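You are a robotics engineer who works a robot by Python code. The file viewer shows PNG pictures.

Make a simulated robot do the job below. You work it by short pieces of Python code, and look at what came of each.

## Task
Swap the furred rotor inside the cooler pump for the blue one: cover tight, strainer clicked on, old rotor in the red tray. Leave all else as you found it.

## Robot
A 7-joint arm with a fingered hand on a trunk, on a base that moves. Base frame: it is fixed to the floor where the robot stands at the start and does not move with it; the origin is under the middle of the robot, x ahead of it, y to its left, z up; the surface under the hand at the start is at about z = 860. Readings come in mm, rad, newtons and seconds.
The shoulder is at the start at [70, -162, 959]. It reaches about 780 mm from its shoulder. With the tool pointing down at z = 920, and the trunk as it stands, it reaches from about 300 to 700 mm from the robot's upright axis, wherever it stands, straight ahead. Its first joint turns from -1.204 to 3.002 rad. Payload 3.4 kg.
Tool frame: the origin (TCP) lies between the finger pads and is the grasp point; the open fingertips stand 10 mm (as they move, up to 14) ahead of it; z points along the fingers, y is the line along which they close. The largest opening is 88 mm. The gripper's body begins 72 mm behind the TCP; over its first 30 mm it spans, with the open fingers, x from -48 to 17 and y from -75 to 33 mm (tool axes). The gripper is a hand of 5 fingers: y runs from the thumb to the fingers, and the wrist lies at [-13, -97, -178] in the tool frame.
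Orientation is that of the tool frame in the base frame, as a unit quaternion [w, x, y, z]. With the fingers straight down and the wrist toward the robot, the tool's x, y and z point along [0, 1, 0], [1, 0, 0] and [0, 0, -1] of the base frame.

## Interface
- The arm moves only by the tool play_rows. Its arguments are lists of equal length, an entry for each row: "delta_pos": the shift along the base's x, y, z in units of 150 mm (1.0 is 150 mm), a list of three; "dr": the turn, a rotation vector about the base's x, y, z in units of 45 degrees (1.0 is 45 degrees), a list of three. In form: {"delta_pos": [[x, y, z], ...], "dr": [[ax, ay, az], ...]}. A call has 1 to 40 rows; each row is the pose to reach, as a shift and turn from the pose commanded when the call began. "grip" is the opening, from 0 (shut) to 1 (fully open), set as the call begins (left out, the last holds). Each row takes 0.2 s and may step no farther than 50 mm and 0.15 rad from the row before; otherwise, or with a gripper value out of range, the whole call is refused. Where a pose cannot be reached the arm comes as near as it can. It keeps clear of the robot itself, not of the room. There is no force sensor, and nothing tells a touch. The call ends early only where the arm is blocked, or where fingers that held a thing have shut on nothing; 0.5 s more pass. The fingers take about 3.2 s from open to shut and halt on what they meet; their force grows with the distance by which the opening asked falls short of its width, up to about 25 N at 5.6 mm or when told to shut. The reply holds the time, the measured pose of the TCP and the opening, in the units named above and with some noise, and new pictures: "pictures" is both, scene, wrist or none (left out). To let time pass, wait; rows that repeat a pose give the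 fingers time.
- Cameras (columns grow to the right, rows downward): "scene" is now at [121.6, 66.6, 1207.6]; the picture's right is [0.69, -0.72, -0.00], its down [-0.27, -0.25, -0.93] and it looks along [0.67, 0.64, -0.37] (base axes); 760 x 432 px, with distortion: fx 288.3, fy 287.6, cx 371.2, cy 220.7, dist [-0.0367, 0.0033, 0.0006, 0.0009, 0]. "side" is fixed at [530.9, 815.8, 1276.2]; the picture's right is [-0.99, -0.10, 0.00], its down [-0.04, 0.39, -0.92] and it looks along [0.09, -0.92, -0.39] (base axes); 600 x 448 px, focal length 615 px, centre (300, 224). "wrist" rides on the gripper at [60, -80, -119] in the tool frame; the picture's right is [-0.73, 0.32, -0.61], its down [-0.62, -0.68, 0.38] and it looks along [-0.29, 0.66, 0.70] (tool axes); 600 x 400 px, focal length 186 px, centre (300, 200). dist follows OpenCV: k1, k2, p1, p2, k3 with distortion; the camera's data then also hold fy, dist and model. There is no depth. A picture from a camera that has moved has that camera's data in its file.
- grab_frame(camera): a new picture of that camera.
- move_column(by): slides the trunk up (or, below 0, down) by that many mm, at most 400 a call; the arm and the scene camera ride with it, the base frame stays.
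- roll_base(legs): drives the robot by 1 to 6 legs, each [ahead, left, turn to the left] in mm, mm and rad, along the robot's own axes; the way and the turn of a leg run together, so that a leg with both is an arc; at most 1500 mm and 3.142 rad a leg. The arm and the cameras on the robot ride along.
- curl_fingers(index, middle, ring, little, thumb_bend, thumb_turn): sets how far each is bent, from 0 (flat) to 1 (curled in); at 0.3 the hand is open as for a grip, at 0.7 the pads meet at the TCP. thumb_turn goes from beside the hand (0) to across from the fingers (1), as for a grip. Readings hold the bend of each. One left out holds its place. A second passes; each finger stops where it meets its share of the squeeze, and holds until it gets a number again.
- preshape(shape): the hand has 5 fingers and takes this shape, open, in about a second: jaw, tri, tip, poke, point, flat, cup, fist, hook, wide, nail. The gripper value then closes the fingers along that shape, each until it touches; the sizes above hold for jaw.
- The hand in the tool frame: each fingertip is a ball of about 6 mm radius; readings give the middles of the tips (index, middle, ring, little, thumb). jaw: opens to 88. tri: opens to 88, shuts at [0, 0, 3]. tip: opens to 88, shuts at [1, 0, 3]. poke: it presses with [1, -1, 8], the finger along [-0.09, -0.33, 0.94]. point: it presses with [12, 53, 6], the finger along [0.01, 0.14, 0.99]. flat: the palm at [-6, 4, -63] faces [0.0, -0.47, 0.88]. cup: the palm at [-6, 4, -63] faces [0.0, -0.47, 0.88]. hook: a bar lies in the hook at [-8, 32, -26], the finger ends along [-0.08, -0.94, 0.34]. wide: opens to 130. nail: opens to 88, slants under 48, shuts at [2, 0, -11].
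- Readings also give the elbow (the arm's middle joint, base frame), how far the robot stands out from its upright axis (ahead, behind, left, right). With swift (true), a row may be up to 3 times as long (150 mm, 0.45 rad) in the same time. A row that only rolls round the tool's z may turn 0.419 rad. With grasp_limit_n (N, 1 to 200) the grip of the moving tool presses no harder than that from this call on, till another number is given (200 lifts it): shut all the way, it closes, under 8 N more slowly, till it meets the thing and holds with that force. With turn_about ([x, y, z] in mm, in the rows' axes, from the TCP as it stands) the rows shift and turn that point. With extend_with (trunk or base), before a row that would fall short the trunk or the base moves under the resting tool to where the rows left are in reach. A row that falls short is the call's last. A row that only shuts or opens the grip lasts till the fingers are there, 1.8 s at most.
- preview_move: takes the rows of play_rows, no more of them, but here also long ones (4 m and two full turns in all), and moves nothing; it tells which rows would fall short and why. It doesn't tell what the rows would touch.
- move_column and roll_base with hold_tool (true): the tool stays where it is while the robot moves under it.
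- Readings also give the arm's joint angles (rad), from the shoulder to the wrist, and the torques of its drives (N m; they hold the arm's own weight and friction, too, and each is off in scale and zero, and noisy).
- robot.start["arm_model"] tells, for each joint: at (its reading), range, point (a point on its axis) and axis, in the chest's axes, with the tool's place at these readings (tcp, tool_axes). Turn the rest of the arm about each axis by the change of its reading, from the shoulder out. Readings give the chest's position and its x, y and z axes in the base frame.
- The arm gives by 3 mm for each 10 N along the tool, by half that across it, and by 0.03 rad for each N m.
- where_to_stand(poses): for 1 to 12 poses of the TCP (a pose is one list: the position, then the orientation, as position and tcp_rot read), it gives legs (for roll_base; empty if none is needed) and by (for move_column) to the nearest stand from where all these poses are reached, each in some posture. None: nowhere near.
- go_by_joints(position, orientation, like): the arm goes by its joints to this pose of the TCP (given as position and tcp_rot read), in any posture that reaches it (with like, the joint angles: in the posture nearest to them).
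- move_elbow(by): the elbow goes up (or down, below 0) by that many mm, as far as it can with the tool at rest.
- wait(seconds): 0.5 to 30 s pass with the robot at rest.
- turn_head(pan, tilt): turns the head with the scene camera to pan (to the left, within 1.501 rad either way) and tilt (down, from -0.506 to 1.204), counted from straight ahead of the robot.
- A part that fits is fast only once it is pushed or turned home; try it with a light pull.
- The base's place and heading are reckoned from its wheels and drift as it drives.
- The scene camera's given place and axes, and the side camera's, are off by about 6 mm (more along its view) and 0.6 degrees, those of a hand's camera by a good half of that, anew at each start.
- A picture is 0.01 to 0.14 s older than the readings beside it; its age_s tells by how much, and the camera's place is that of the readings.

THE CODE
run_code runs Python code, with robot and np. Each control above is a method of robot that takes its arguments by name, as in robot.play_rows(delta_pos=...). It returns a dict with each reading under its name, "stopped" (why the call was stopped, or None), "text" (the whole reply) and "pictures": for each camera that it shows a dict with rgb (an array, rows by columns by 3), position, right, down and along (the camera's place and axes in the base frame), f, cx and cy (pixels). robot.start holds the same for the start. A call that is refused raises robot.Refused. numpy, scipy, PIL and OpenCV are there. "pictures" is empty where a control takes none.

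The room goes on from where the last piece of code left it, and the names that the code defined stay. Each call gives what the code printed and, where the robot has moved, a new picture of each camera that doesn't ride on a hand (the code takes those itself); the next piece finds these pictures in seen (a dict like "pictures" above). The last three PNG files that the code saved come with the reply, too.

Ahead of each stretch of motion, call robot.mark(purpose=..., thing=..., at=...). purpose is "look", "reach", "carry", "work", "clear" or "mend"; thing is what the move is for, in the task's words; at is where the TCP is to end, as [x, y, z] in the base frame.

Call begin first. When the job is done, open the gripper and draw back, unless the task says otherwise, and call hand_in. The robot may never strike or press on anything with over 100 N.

Request:
begin()

```text
The code runs in /workdir/runs/start0.
time_s: 0.0
position: [395.1, 5.0, 1107.5]
tcp_rot: [-0.001, 0.708, 0.706, 0.001]
grip_width: 87.5
shape: jaw
bend: [0.3, 0.3, 0.3, 0.3, 0.3, 0.97]
fingertips: [[5.2, 49.1, 1.8], [-7.9, 50.5, 2.8], [-23.6, 50.4, 0.4], [-36.4, 48.5, -15.5], [0.3, -50.2, 1.1]]
joint angles: [2.775, 0.34, -1.906, 1.667, 2.086, -1.41, 1.196]
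joint torques: [6.75, 0.37, 2.42, -3.9, -0.46, 0.2, 0.08]
elbow: [185.3, -241.0, 1236.0]
trunk travel left (down, up): [-445.0, 495.0]
robot x, y, heading: [-0.7, 0.2, -0.0]
stands out: [459.0, 261.0, 261.0, 307.0]
chest position: [1.5, -0.4, 958.4]
chest axes: [[1.0, 0.0, -0.0003], [0.0, 1.0, 0.001], [0.0003, -0.001, 1.0]]
head pan, tilt: [0.761, 0.375]
at 0 s; pictures: scene, side
```

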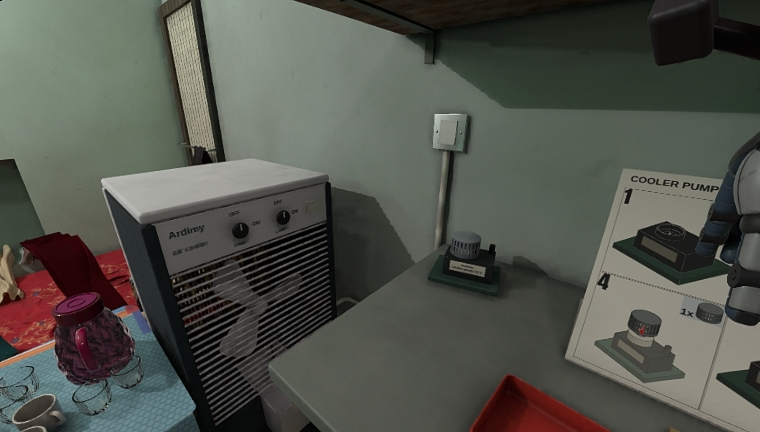

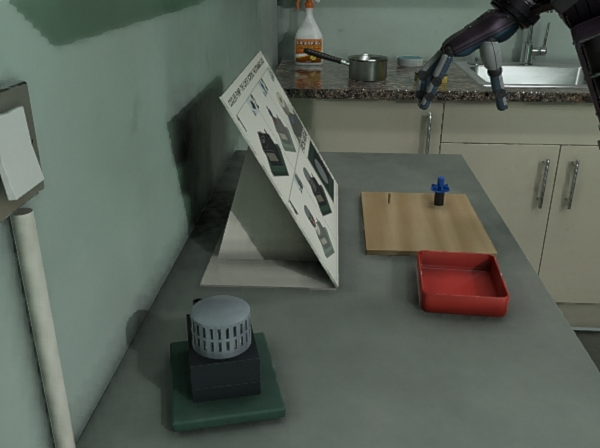

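```python
from PIL import Image
import json
print(robot.start.keys())
print(robot.start['arm_model'])
def save(p,name,scale=1,crop=None):
    im=Image.fromarray(p['rgb'])
    if crop: im=im.crop(crop)
    if scale!=1: im=im.resize((int(im.width*scale),int(im.height*scale)),Image.LANCZOS)
    im.save(name)
r=robot.grab_frame(camera='wrist')
print(r.keys())
w=r['pictures']['wrist']
print({k:v for k,v in w.items() if k!='rgb'})
save(w,'w.png',2)
s=robot.start['pictures']
for k in s: print(k,{kk:v for kk,v in s[k].items() if kk!='rgb'})
save(s['side'],'side.png',5,(140,270,320,448))
save(s['scene'],'scene.png',8,(410,215,530,310))
```

```text
dict_keys(['stopped', 'text', 'time_s', 'position', 'tcp_rot', 'grip_width', 'shape', 'bend', 'fingertips', 'joint angles', 'joint torques', 'elbow', 'trunk travel left (down, up)', 'robot x, y, heading', 'stands out', 'chest position', 'chest axes', 'head pan, tilt', 'pictures', 'arm_model'])
{'at': [2.7742, 0.34104, -1.90642, 1.66644, 2.0848, -1.41005, 1.1952], 'range': [[-1.15192, 2.96706], [-0.40143, 2.56563], [-2.56563, 2.56563], [0.03491, 2.51327], [-2.86234, 2.86234], [-1.41372, 1.41372], [-3.00197, 3.00197]], 'point': [[69.7, -94.2, 0.1], [69.7, -160.7, 0.2], [101.1, -191.6, 81.7], [186.2, -238.4, 277.0], [229.3, -168.8, 310.1], [297.9, -5.8, 326.2], [331.0, -5.9, 282.3]], 'axis': [[0.0, -1.0, 0.001], [0.9334, -0.0004, -0.3589], [0.3382, -0.3336, 0.88], [-0.8418, 0.3108, 0.4413], [0.3865, 0.9178, 0.0909], [0.7421, -0.368, 0.5603], [0.6025, -0.0002, -0.7981]], 'slides': [False, False, False, False, False, False, False], 'tcp': [394.9, 6.7, 148.5], 'tool_axes': [[0.0012, 1.0, 0.0006], [1.0, -0.0012, 0.0009], [0.0009, 0.0006, -1.0]]}
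dict_keys(['stopped', 'text', 'taken', 'pictures'])
{'position': array([ 315.2,   64.2, 1225.3]), 'right': array([ 0.3209, -0.7274,  0.6066]), 'down': array([-0.6813, -0.6222, -0.3857]), 'along': array([ 0.658 , -0.2895, -0.6951]), 'f': 185.5, 'cx': 300.0, 'cy': 200.0, 'age_s': 0.129}
scene {'position': array([ 121.6,   66.6, 1207.6]), 'right': array([ 0.6896, -0.7242, -0.0009]), 'down': array([-0.2661, -0.2522, -0.9304]), 'along': array([ 0.6736,  0.6418, -0.3666]), 'f': 288.3, 'cx': 371.2, 'cy': 220.7, 'fy': 287.6, 'dist': array([-0.0367,  0.0033,  0.0006,  0.0009,  0.    ]), 'model': 'radial', 'age_s': 0.113}
wrist {'position': array([ 315.2,   64.2, 1225.3]), 'right': array([ 0.3209, -0.7274,  0.6066]), 'down': array([-0.6813, -0.6222, -0.3857]), 'along': array([ 0.658 , -0.2895, -0.6951]), 'f': 185.5, 'cx': 300.0, 'cy': 200.0, 'age_s': 0.129}
side {'position': array([ 530.9,  815.8, 1276.2]), 'right': array([-0.9948, -0.1017,  0.    ]), 'down': array([-0.0399,  0.3902, -0.9199]), 'along': array([ 0.0936, -0.9151, -0.3922]), 'f': 615.4, 'cx': 300.0, 'cy': 224.0, 'age_s': 0.127}
at 0 s; pictures: w.png, side.png, scene.png
```

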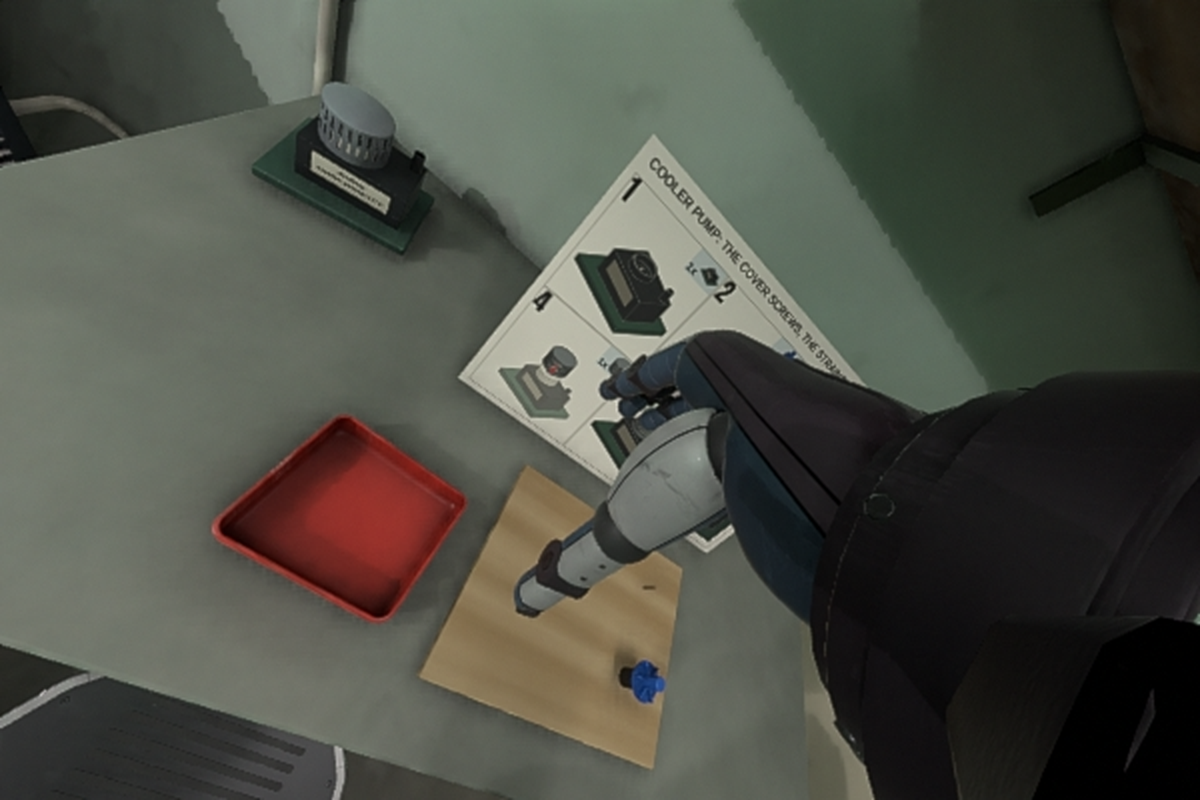

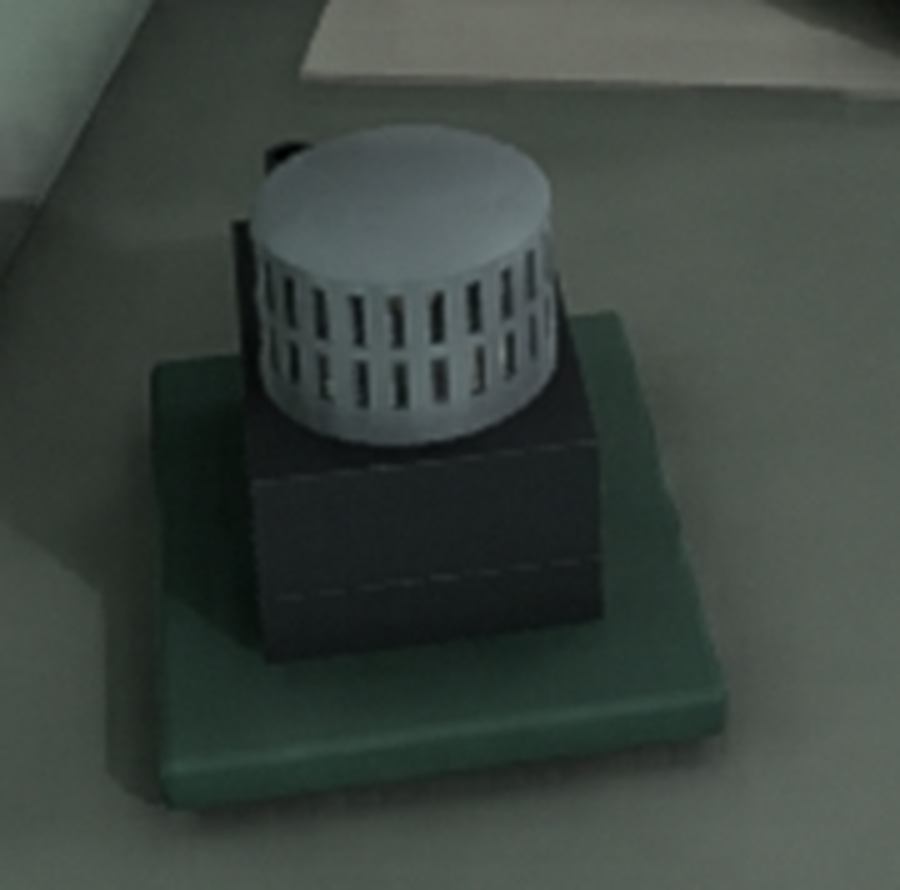

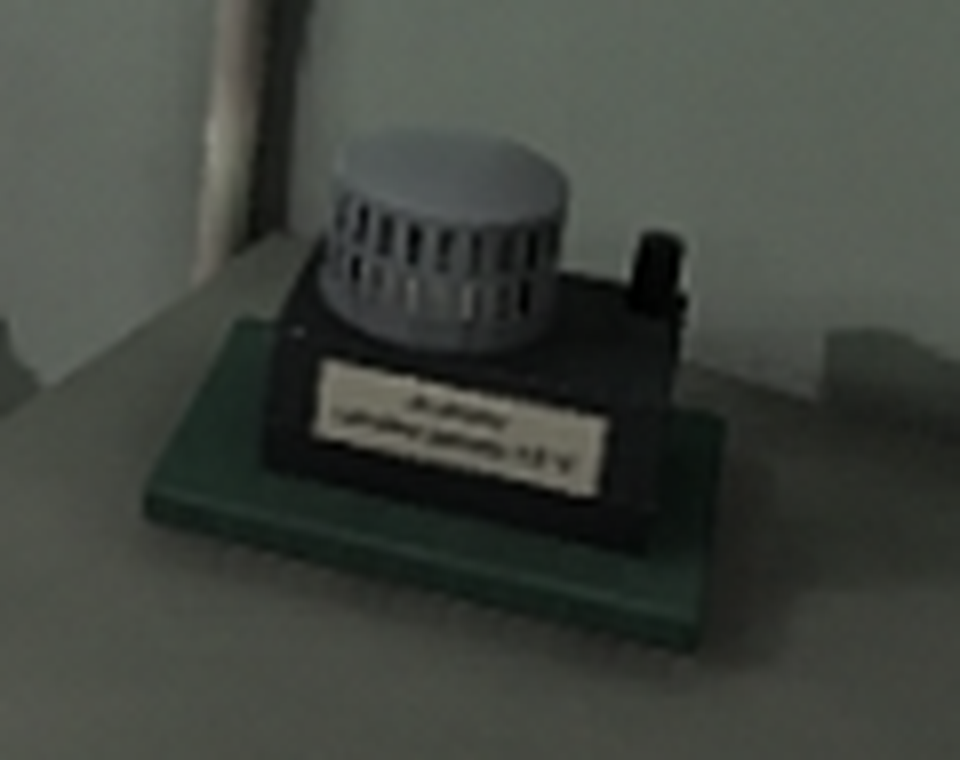

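```python
robot.mark(purpose='look',thing='instruction card and blue rotor',at=[395,5,1107])
r=robot.turn_head(pan=0.0,tilt=0.65)
print(r['text'])
p=r['pictures']['scene']; P0=p
print({k:v for k,v in p.items() if k!='rgb'})
save(p,'scene.png',2)
save(s['side'],'side.png',5,(210,40,350,300))
save(s['side'],'side2.png',8,(360,160,480,240))
```

```text
time_s: 1.5
position: [395.0, 4.7, 1107.5]
tcp_rot: [-0.002, 0.708, 0.706, 0.002]
grip_width: 87.5
shape: jaw
bend: [0.3, 0.3, 0.3, 0.3, 0.3, 0.97]
fingertips: [[5.2, 49.1, 1.8], [-7.9, 50.5, 2.8], [-23.6, 50.4, 0.4], [-36.4, 48.5, -15.5], [0.3, -50.2, 1.1]]
joint angles: [2.773, 0.342, -1.906, 1.667, 2.086, -1.41, 1.196]
joint torques: [6.76, 0.29, 2.31, -3.74, -0.44, 0.24, 0.04]
elbow: [185.3, -241.0, 1236.0]
trunk travel left (down, up): [-445.0, 495.0]
robot x, y, heading: [-0.7, 0.2, -0.0]
stands out: [459.0, 261.0, 261.0, 308.0]
chest position: [1.5, -0.5, 958.4]
chest axes: [[1.0, 0.0, -0.0003], [0.0, 1.0, 0.001], [0.0003, -0.001, 1.0]]
head pan, tilt: [0.002, 0.648]
{'position': array([ 141.9,   -1.2, 1181.6]), 'right': array([ 0.0011, -1.    , -0.001 ]), 'down': array([-6.036e-01,  1.000e-04, -7.973e-01]), 'along': array([ 0.7973,  0.0015, -0.6036]), 'f': 288.3, 'cx': 371.2, 'cy': 220.7, 'fy': 287.6, 'dist': array([-0.0367,  0.0033,  0.0006,  0.0009,  0.    ]), 'model': 'radial', 'age_s': 0.127}
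at 2 s; pictures: scene, side, scene.png, side.png, side2.png
```

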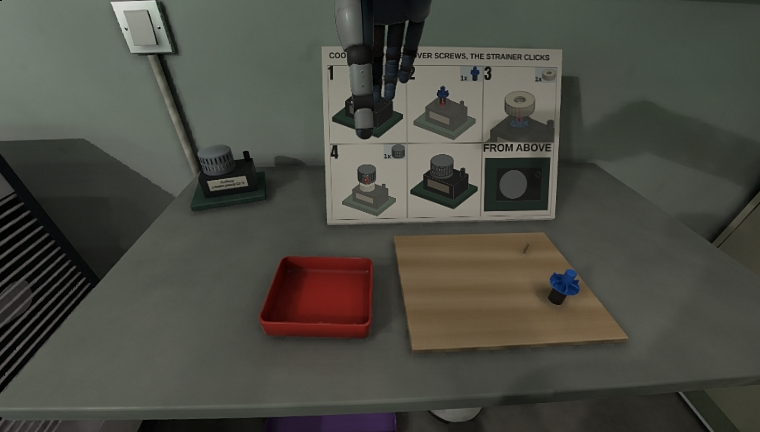

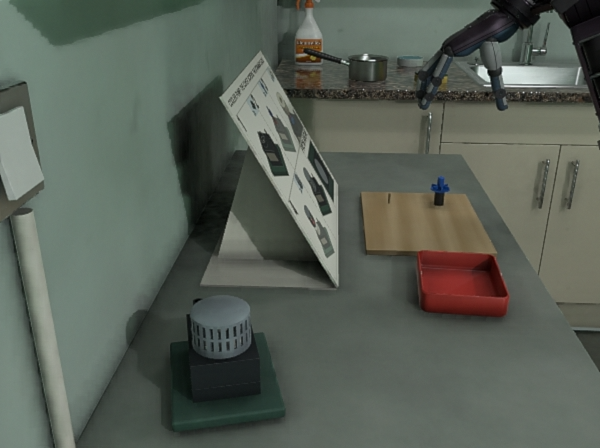

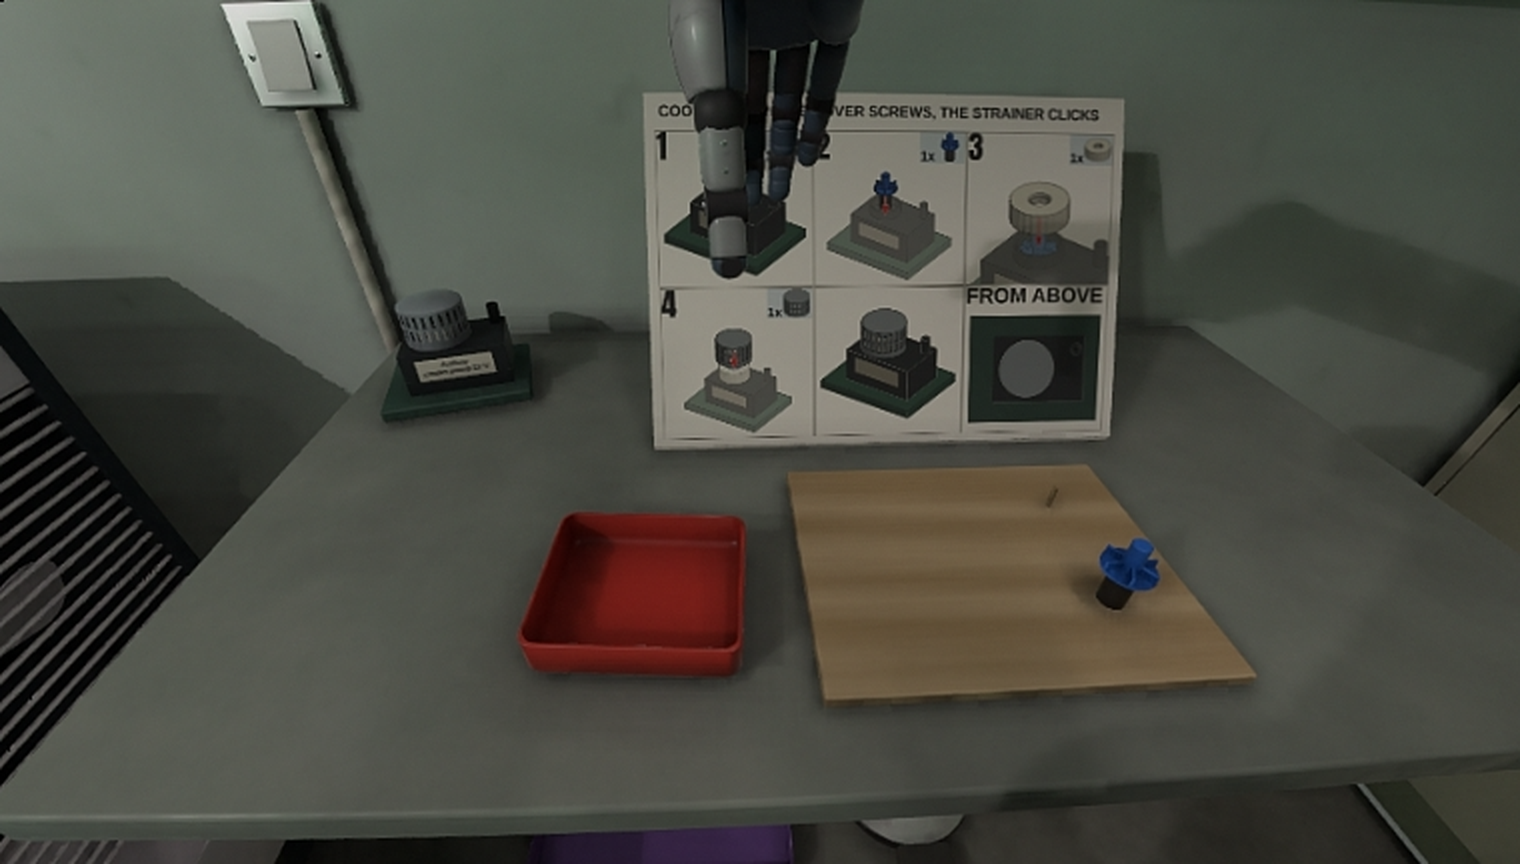

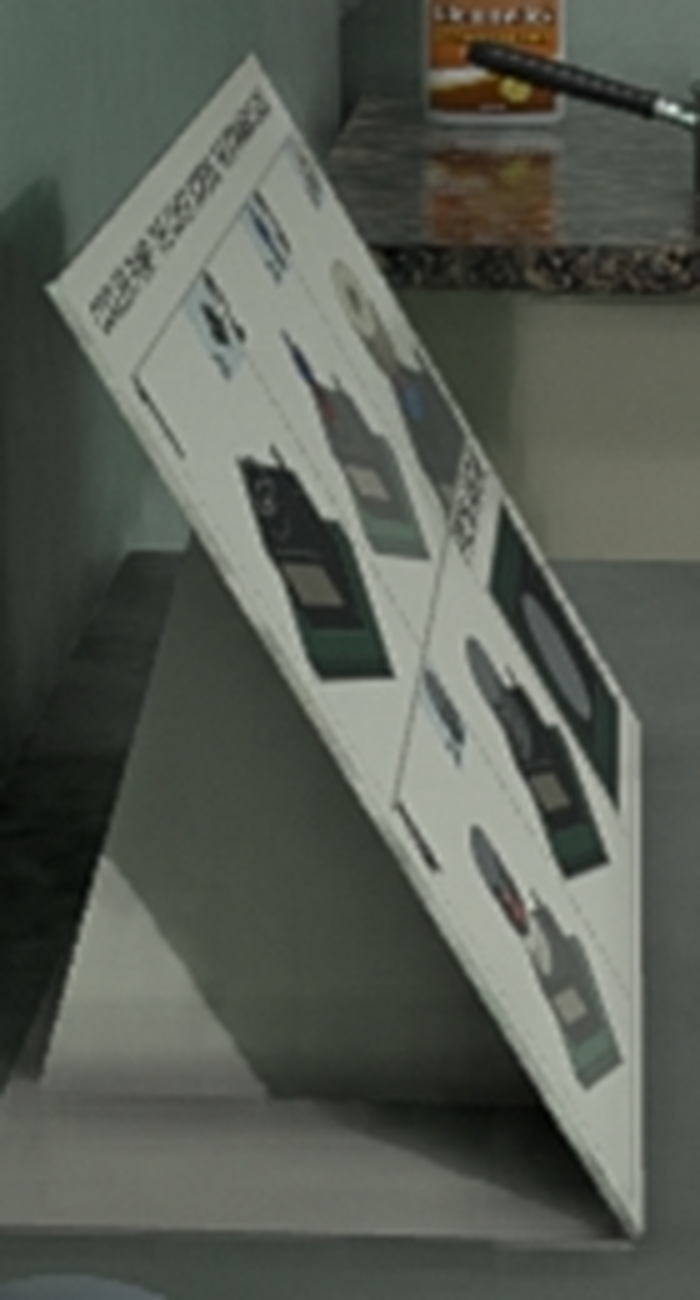

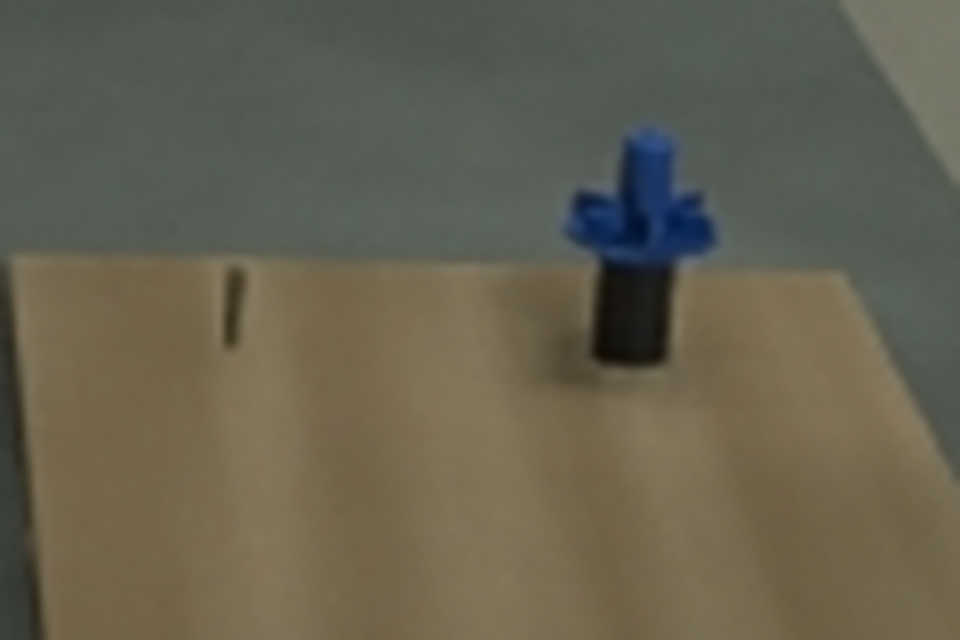

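```python
import cv2
from scipy.spatial.transform import Rotation as Rot
def grab(cam,n=1):
    ps=[robot.grab_frame(camera=cam)['pictures'][cam] for _ in range(n)]
    p=dict(ps[-1]); 
    p['rgb']=np.clip(np.mean([q['rgb'].astype(float) for q in ps],0)+.5,0,255).astype(np.uint8)
    for k in ('position','right','down','along'): p[k]=np.mean([q[k] for q in ps],0)
    return p
def KD(p):
    K=np.array([[p['f'],0,p['cx']],[0,p.get('fy',p['f']),p['cy']],[0,0,1.]])
    return K,np.array(p.get('dist',np.zeros(5)),float)
def ray(p,u,v):
    K,D=KD(p)
    x,y=cv2.undistortPoints(np.array([[[u,v]]],float),K,D)[0,0]
    d=p['along']+x*p['right']+y*p['down']
    return p['position'],d/np.linalg.norm(d)
def onz(p,u,v,z):
    o,d=ray(p,u,v); return o+d*(z-o[2])/d[2]
def proj(p,X):
    X=np.atleast_2d(X)-p['position']
    c=np.stack([X@p['right'],X@p['down'],X@p['along']],1)
    K,D=KD(p)
    return cv2.projectPoints(c.reshape(-1,1,3),np.zeros(3),np.zeros(3),K,D)[0].reshape(-1,2)
def tri(*obs):
    A=np.zeros((3,3));b=np.zeros(3);rs=[]
    for p,u,v in obs:
        o,d=ray(p,u,v);M=np.eye(3)-np.outer(d,d);A+=M;b+=M@o;rs.append((o,M))
    X=np.linalg.solve(A,b)
    return X,[round(float(np.linalg.norm(M@(X-o))),1) for o,M in rs]
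def zoom(p,name,crop,scale,gain=1.0,pts=None,grid=True,gamma=1.0):
    x0,y0,x1,y1=crop
    a=p['rgb'].astype(np.float32)
    a=np.clip(255*((a*gain)/255)**gamma,0,255).astype(np.uint8)
    im=np.array(Image.fromarray(a).crop(crop).resize(((x1-x0)*scale,(y1-y0)*scale),Image.BICUBIC)).copy()
    if grid:
        st=10 if scale>=5 else 50
        for x in range((x0//st+1)*st,x1,st):
            X=int((x-x0+.5)*scale); cv2.line(im,(X,0),(X,8),(255,255,0),1); cv2.putText(im,str(x),(X-12,20),0,0.38,(255,255,0),1)
        for y in range((y0//st+1)*st,y1,st):
            Y=int((y-y0+.5)*scale); cv2.line(im,(0,Y),(8,Y),(255,255,0),1); cv2.putText(im,str(y),(10,Y+4),0,0.38,(255,255,0),1)
    if pts is not None:
        for u,v in pts:
            cv2.circle(im,(int(round((u-x0+.5)*scale)),int(round((v-y0+.5)*scale))),1,(255,0,0),-1)
    Image.fromarray(im).save(name)
    return im
np.set_printoptions(precision=3,suppress=True,linewidth=150)
A=grab('scene',12); S=grab('side',12); W0=grab('wrist',8)
zoom(A,'a.png',(400,45,565,225),7,1.6,grid=False)
zoom(A,'b.png',(180,135,280,220),11,1.8)
zoom(S,'c.png',(160,285,300,440),7,1.8)
```

```text
at 2 s; pictures: a.png, b.png, c.png
```

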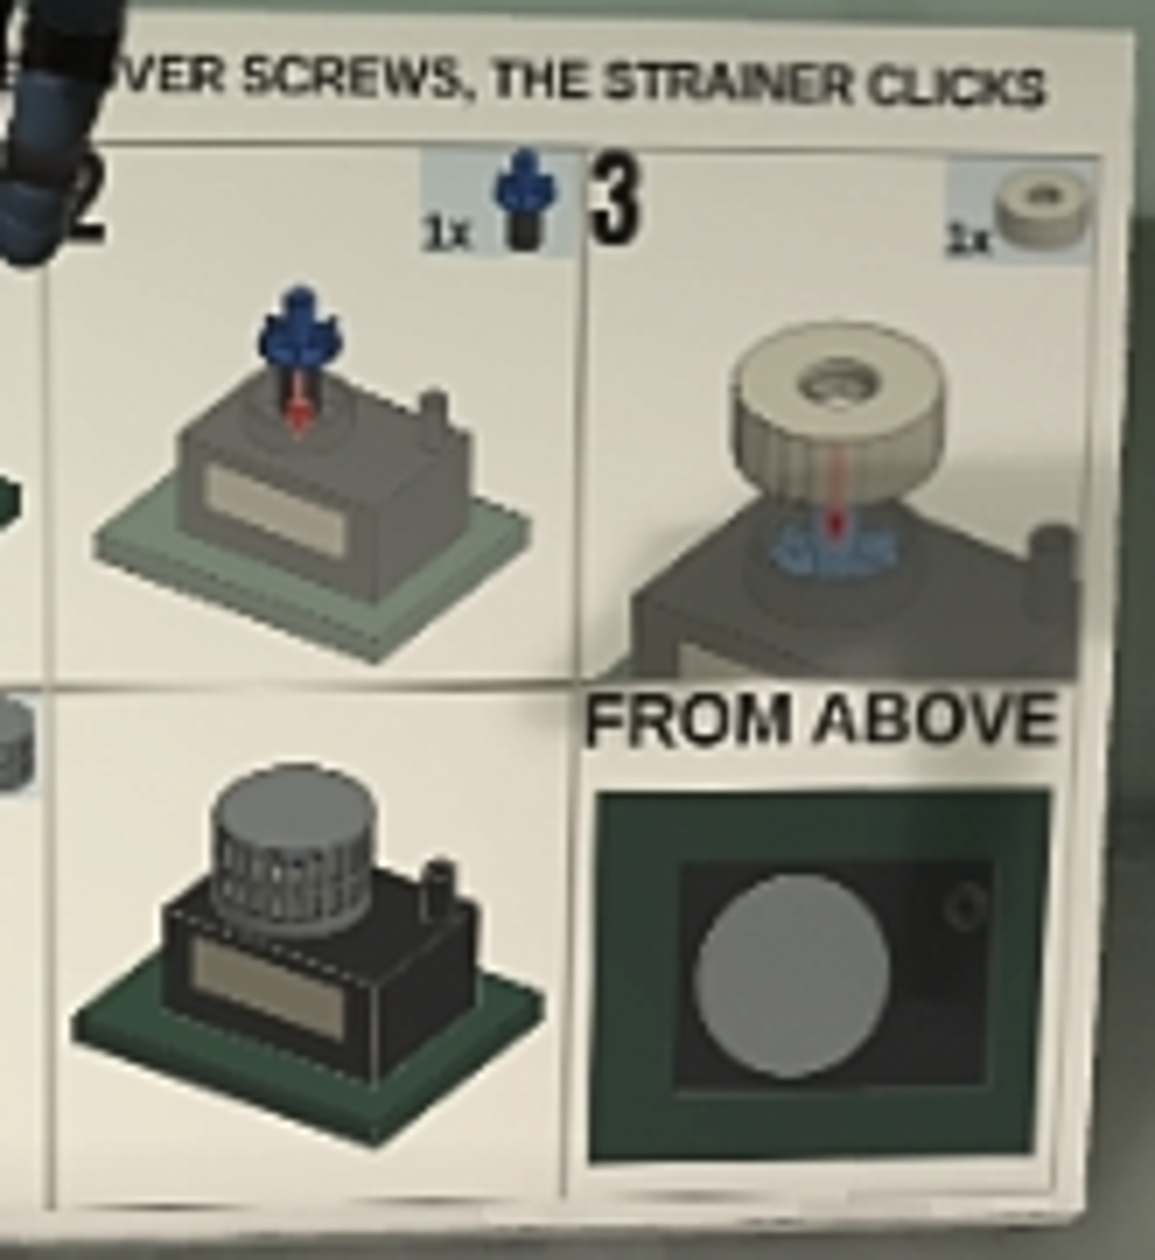

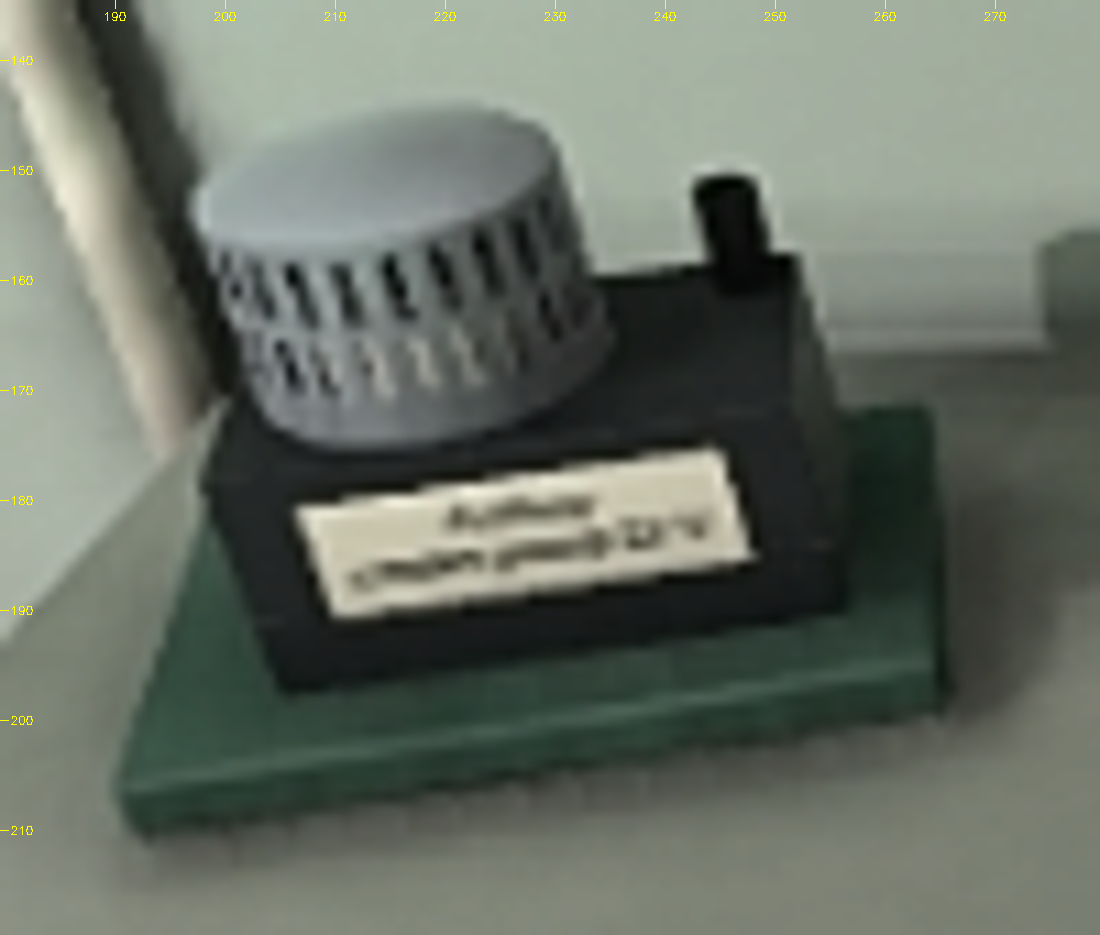

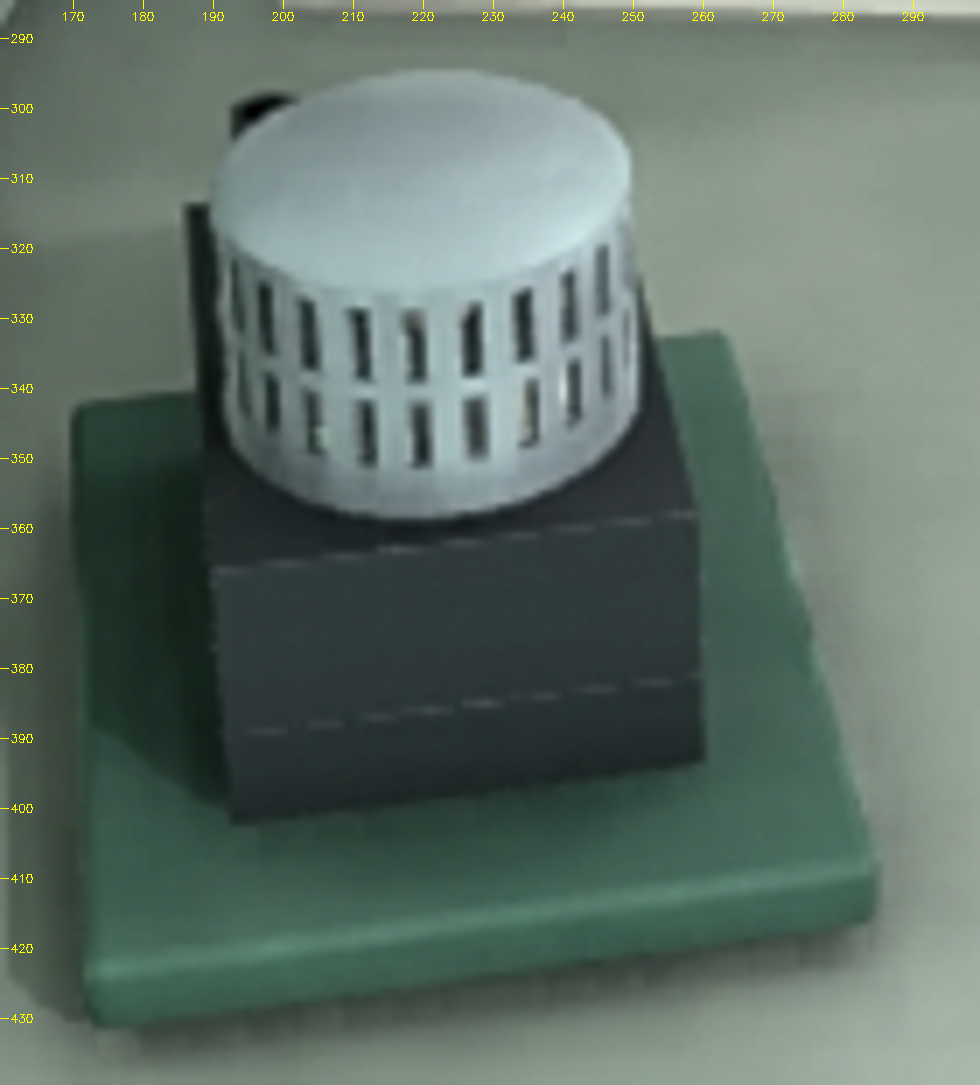

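```python
print('top centre',tri((A,213.6,150.5),(S,219.7,310.3)))
print('base near-left top',tri((A,190.3,206.5),(S,284.5,408.5)))
print('body near-left bottom',tri((A,204.8,197.4),(S,260,393)))
print('body near-left top',tri((A,197.7,178.5),(S,258.8,358)))
print('base near-right top',tri((A,264.5,194.5),(S,262.5,332)))
print('body far right top',tri((A,252,157.8),(S,186,314)))
print('spout top',tri((A,245.3,151.5),(S,198,300.5)))
zoom(A,'a.png',(515,230,600,315),11,1.6)
zoom(S,'b.png',(375,165,465,215),12,1.6)
zoom(W0,'c.png',(110,30,230,140),9,1.8)
```

```text
top centre (array([661.996, 303.835, 960.006]), [1.2, 1.2])
base near-left top (array([592.348, 344.472, 877.963]), [2.7, 2.7])
body near-left bottom (array([619.168, 327.709, 881.148]), [2.4, 2.4])
body near-left top (array([619.647, 327.462, 922.877]), [2.0, 2.0])
base near-right top (array([635.101, 213.766, 877.384]), [2.3, 2.3])
body far right top (array([712.059, 254.455, 921.854]), [2.0, 2.0])
spout top (array([696.638, 258.369, 942.481]), [1.4, 1.4])
at 2 s; pictures: a.png, b.png, c.png
```

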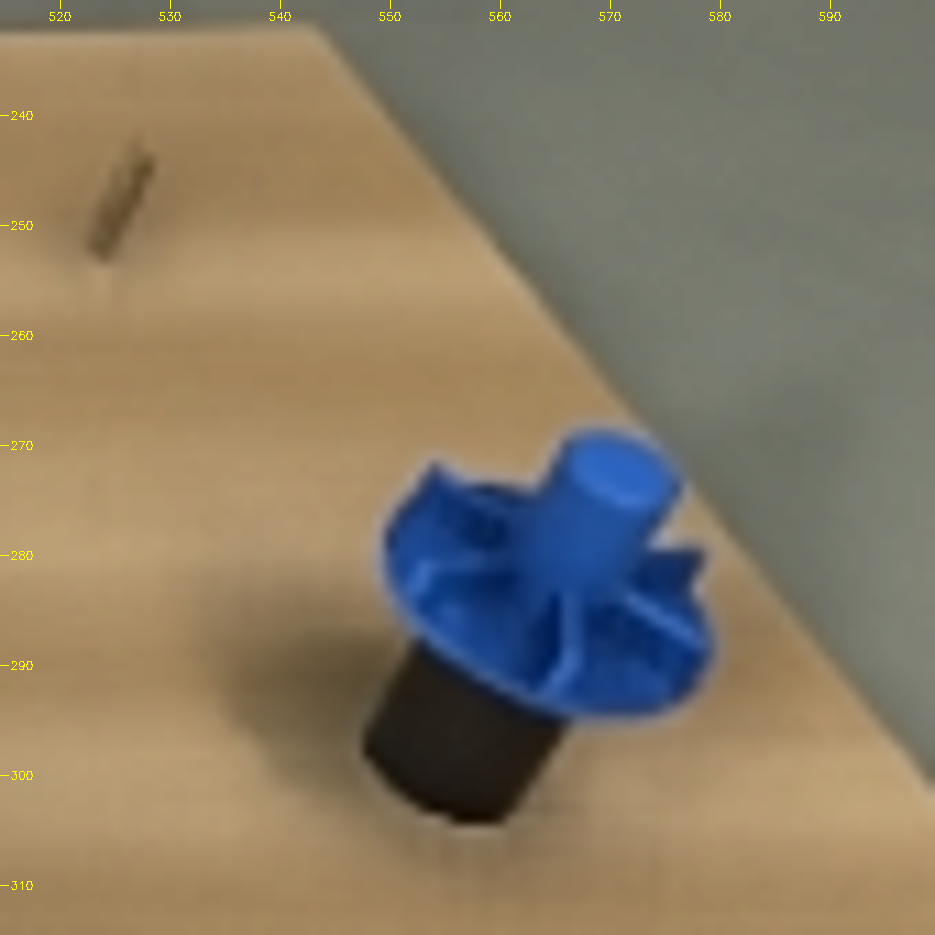

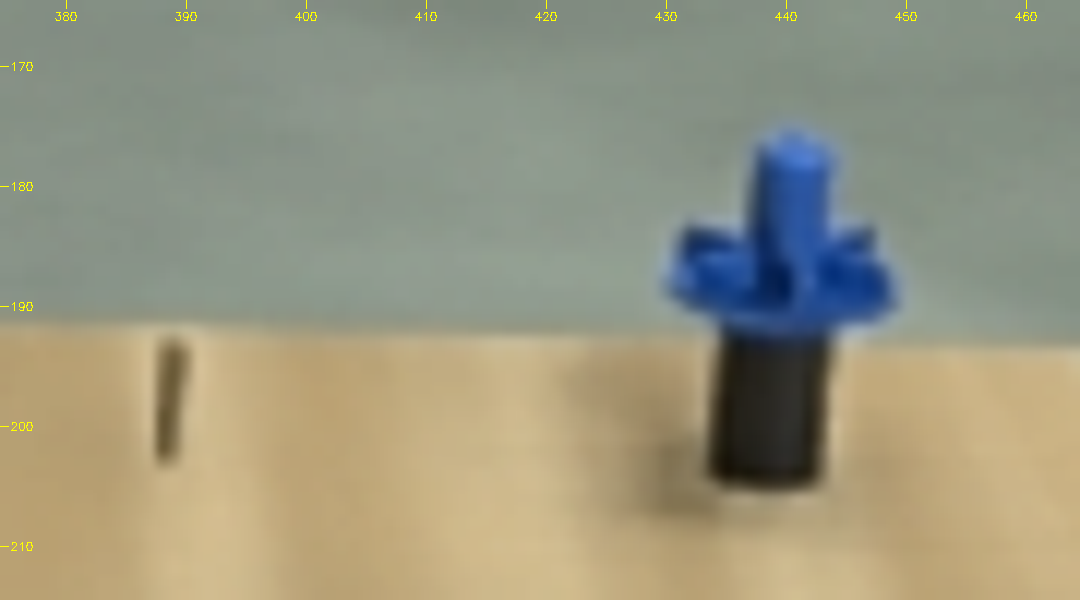

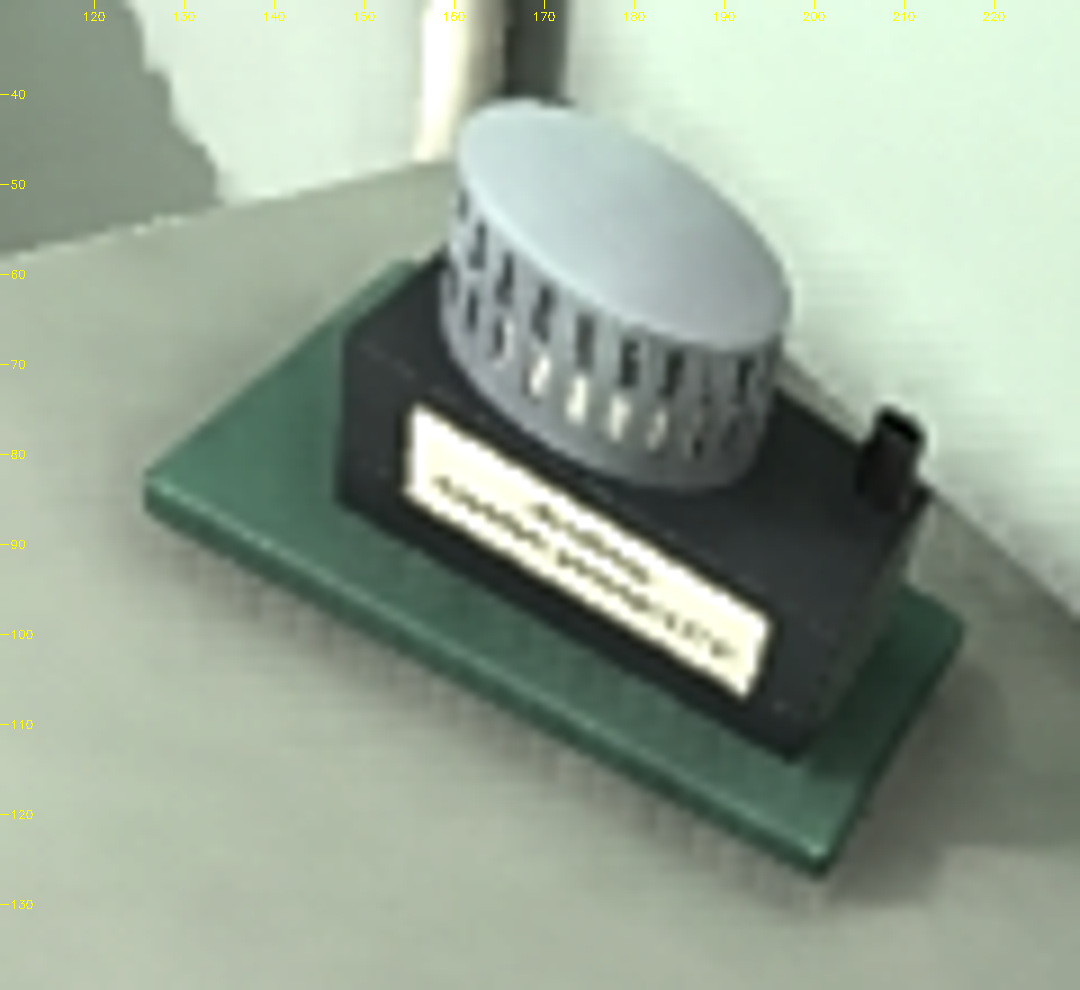

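```python
A0=s['scene']
print('top centre',tri((A,213.6,150.5),(S,219.7,310.3),(W0,178.9,54.5),(A0,466,236.5)))
print('base near-left top',tri((A,190.3,206.5),(S,284.5,408.5),(W0,125.5,82.5),(A0,427.5,275.5)))
print('blue top',tri((A,571,272),(S,440.7,177.2)))
print('blue bottom',tri((A,555,299),(S,438.3,203.7)))
print('peg top',tri((A,527.5,243),(S,389,193)),tri((A,523.5,252.5),(S,388.3,202.5)))
for n,(u,v) in dict(tb1=(300,166),tb2=(592,163),tl=(195,176),tl2=(0,395),tf=(100,407),tf2=(700,379)).items(): print(n,onz(A,u,v,862))
for n,(u,v) in dict(tr1=(283,257),tr2=(373,258),tr3=(371,323),tr4=(260,321)).items(): print(n,onz(A,u,v,892))
for n,(u,v) in dict(b1=(394,236),b2=(544,232),b3=(628,338),b4=(413,349)).items(): print(n,onz(A,u,v,868))
print('card',tri((A,321.5,47),(S,219.5,97.5)),tri((A,327,224),(S,338,287)),tri((A,562,49.5),(S,260.5,50.5)))
def onx(p,u,v,x):
    o,d=ray(p,u,v); return o+d*(x-o[0])/d[0]
print('bracket',onx(A0,430,35,770),onx(A0,430,65,770),'switch',onx(A0,434,113,770),onx(A0,467,152,770))
print('switch tri',tri((A0,466,152),(A,174,53),(S,43,186)))
zoom(A0,'a.png',(0,0,760,432),2,1.8)
zoom(W0,'b.png',(0,0,600,400),2,1.8)
zoom(S,'c.png',(0,0,600,448),2,1.6)
```

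```text
top centre (array([659.959, 301.213, 955.874]), [4.4, 4.8, 6.2, 2.3])
base near-left top (array([590.255, 342.141, 874.241]), [3.9, 5.5, 5.5, 3.9])
blue top (array([ 385.691, -249.613,  919.556]), [2.2, 2.2])
blue bottom (array([ 384.969, -249.195,  868.395]), [2.9, 2.9])
peg top (array([ 475.867, -243.891,  888.03 ]), [2.3, 2.3]) (array([ 475.654, -243.886,  868.928]), [3.0, 3.0])
tb1 [788.413 175.663 862.   ]
tb2 [ 810.802 -567.391  862.   ]
tl [739.79  416.251 862.   ]
tl2 [257.007 394.662 862.   ]
tf [249.904 275.404 862.   ]
tf2 [ 276.368 -360.631  862.   ]
tr1 [438.145 125.813 892.   ]
tr2 [436.392  -3.133 892.   ]
tr3 [331.548  -0.435 892.   ]
tr4 [333.323 127.043 892.   ]
b1 [513.347 -38.856 868.   ]
b2 [ 523.754 -299.536  868.   ]
b3 [ 323.538 -307.353  868.   ]
b4 [313.489 -48.243 868.   ]
card (array([ 703.784,   84.111, 1125.781]), [0.9, 0.9]) (array([552.689,  77.99 , 866.502]), [2.9, 2.9]) (array([ 722.053, -338.361, 1124.915]), [0.7, 0.7])
bracket [ 770.     496.734 1367.648] [ 770.     491.857 1304.333] switch [ 770.     471.854 1196.493] [ 770.     375.063 1111.635]
switch tri (array([ 776.987,  383.409, 1113.1  ]), [3.7, 3.1, 1.5])
at 2 s; pictures: a.png, b.png, c.png
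```

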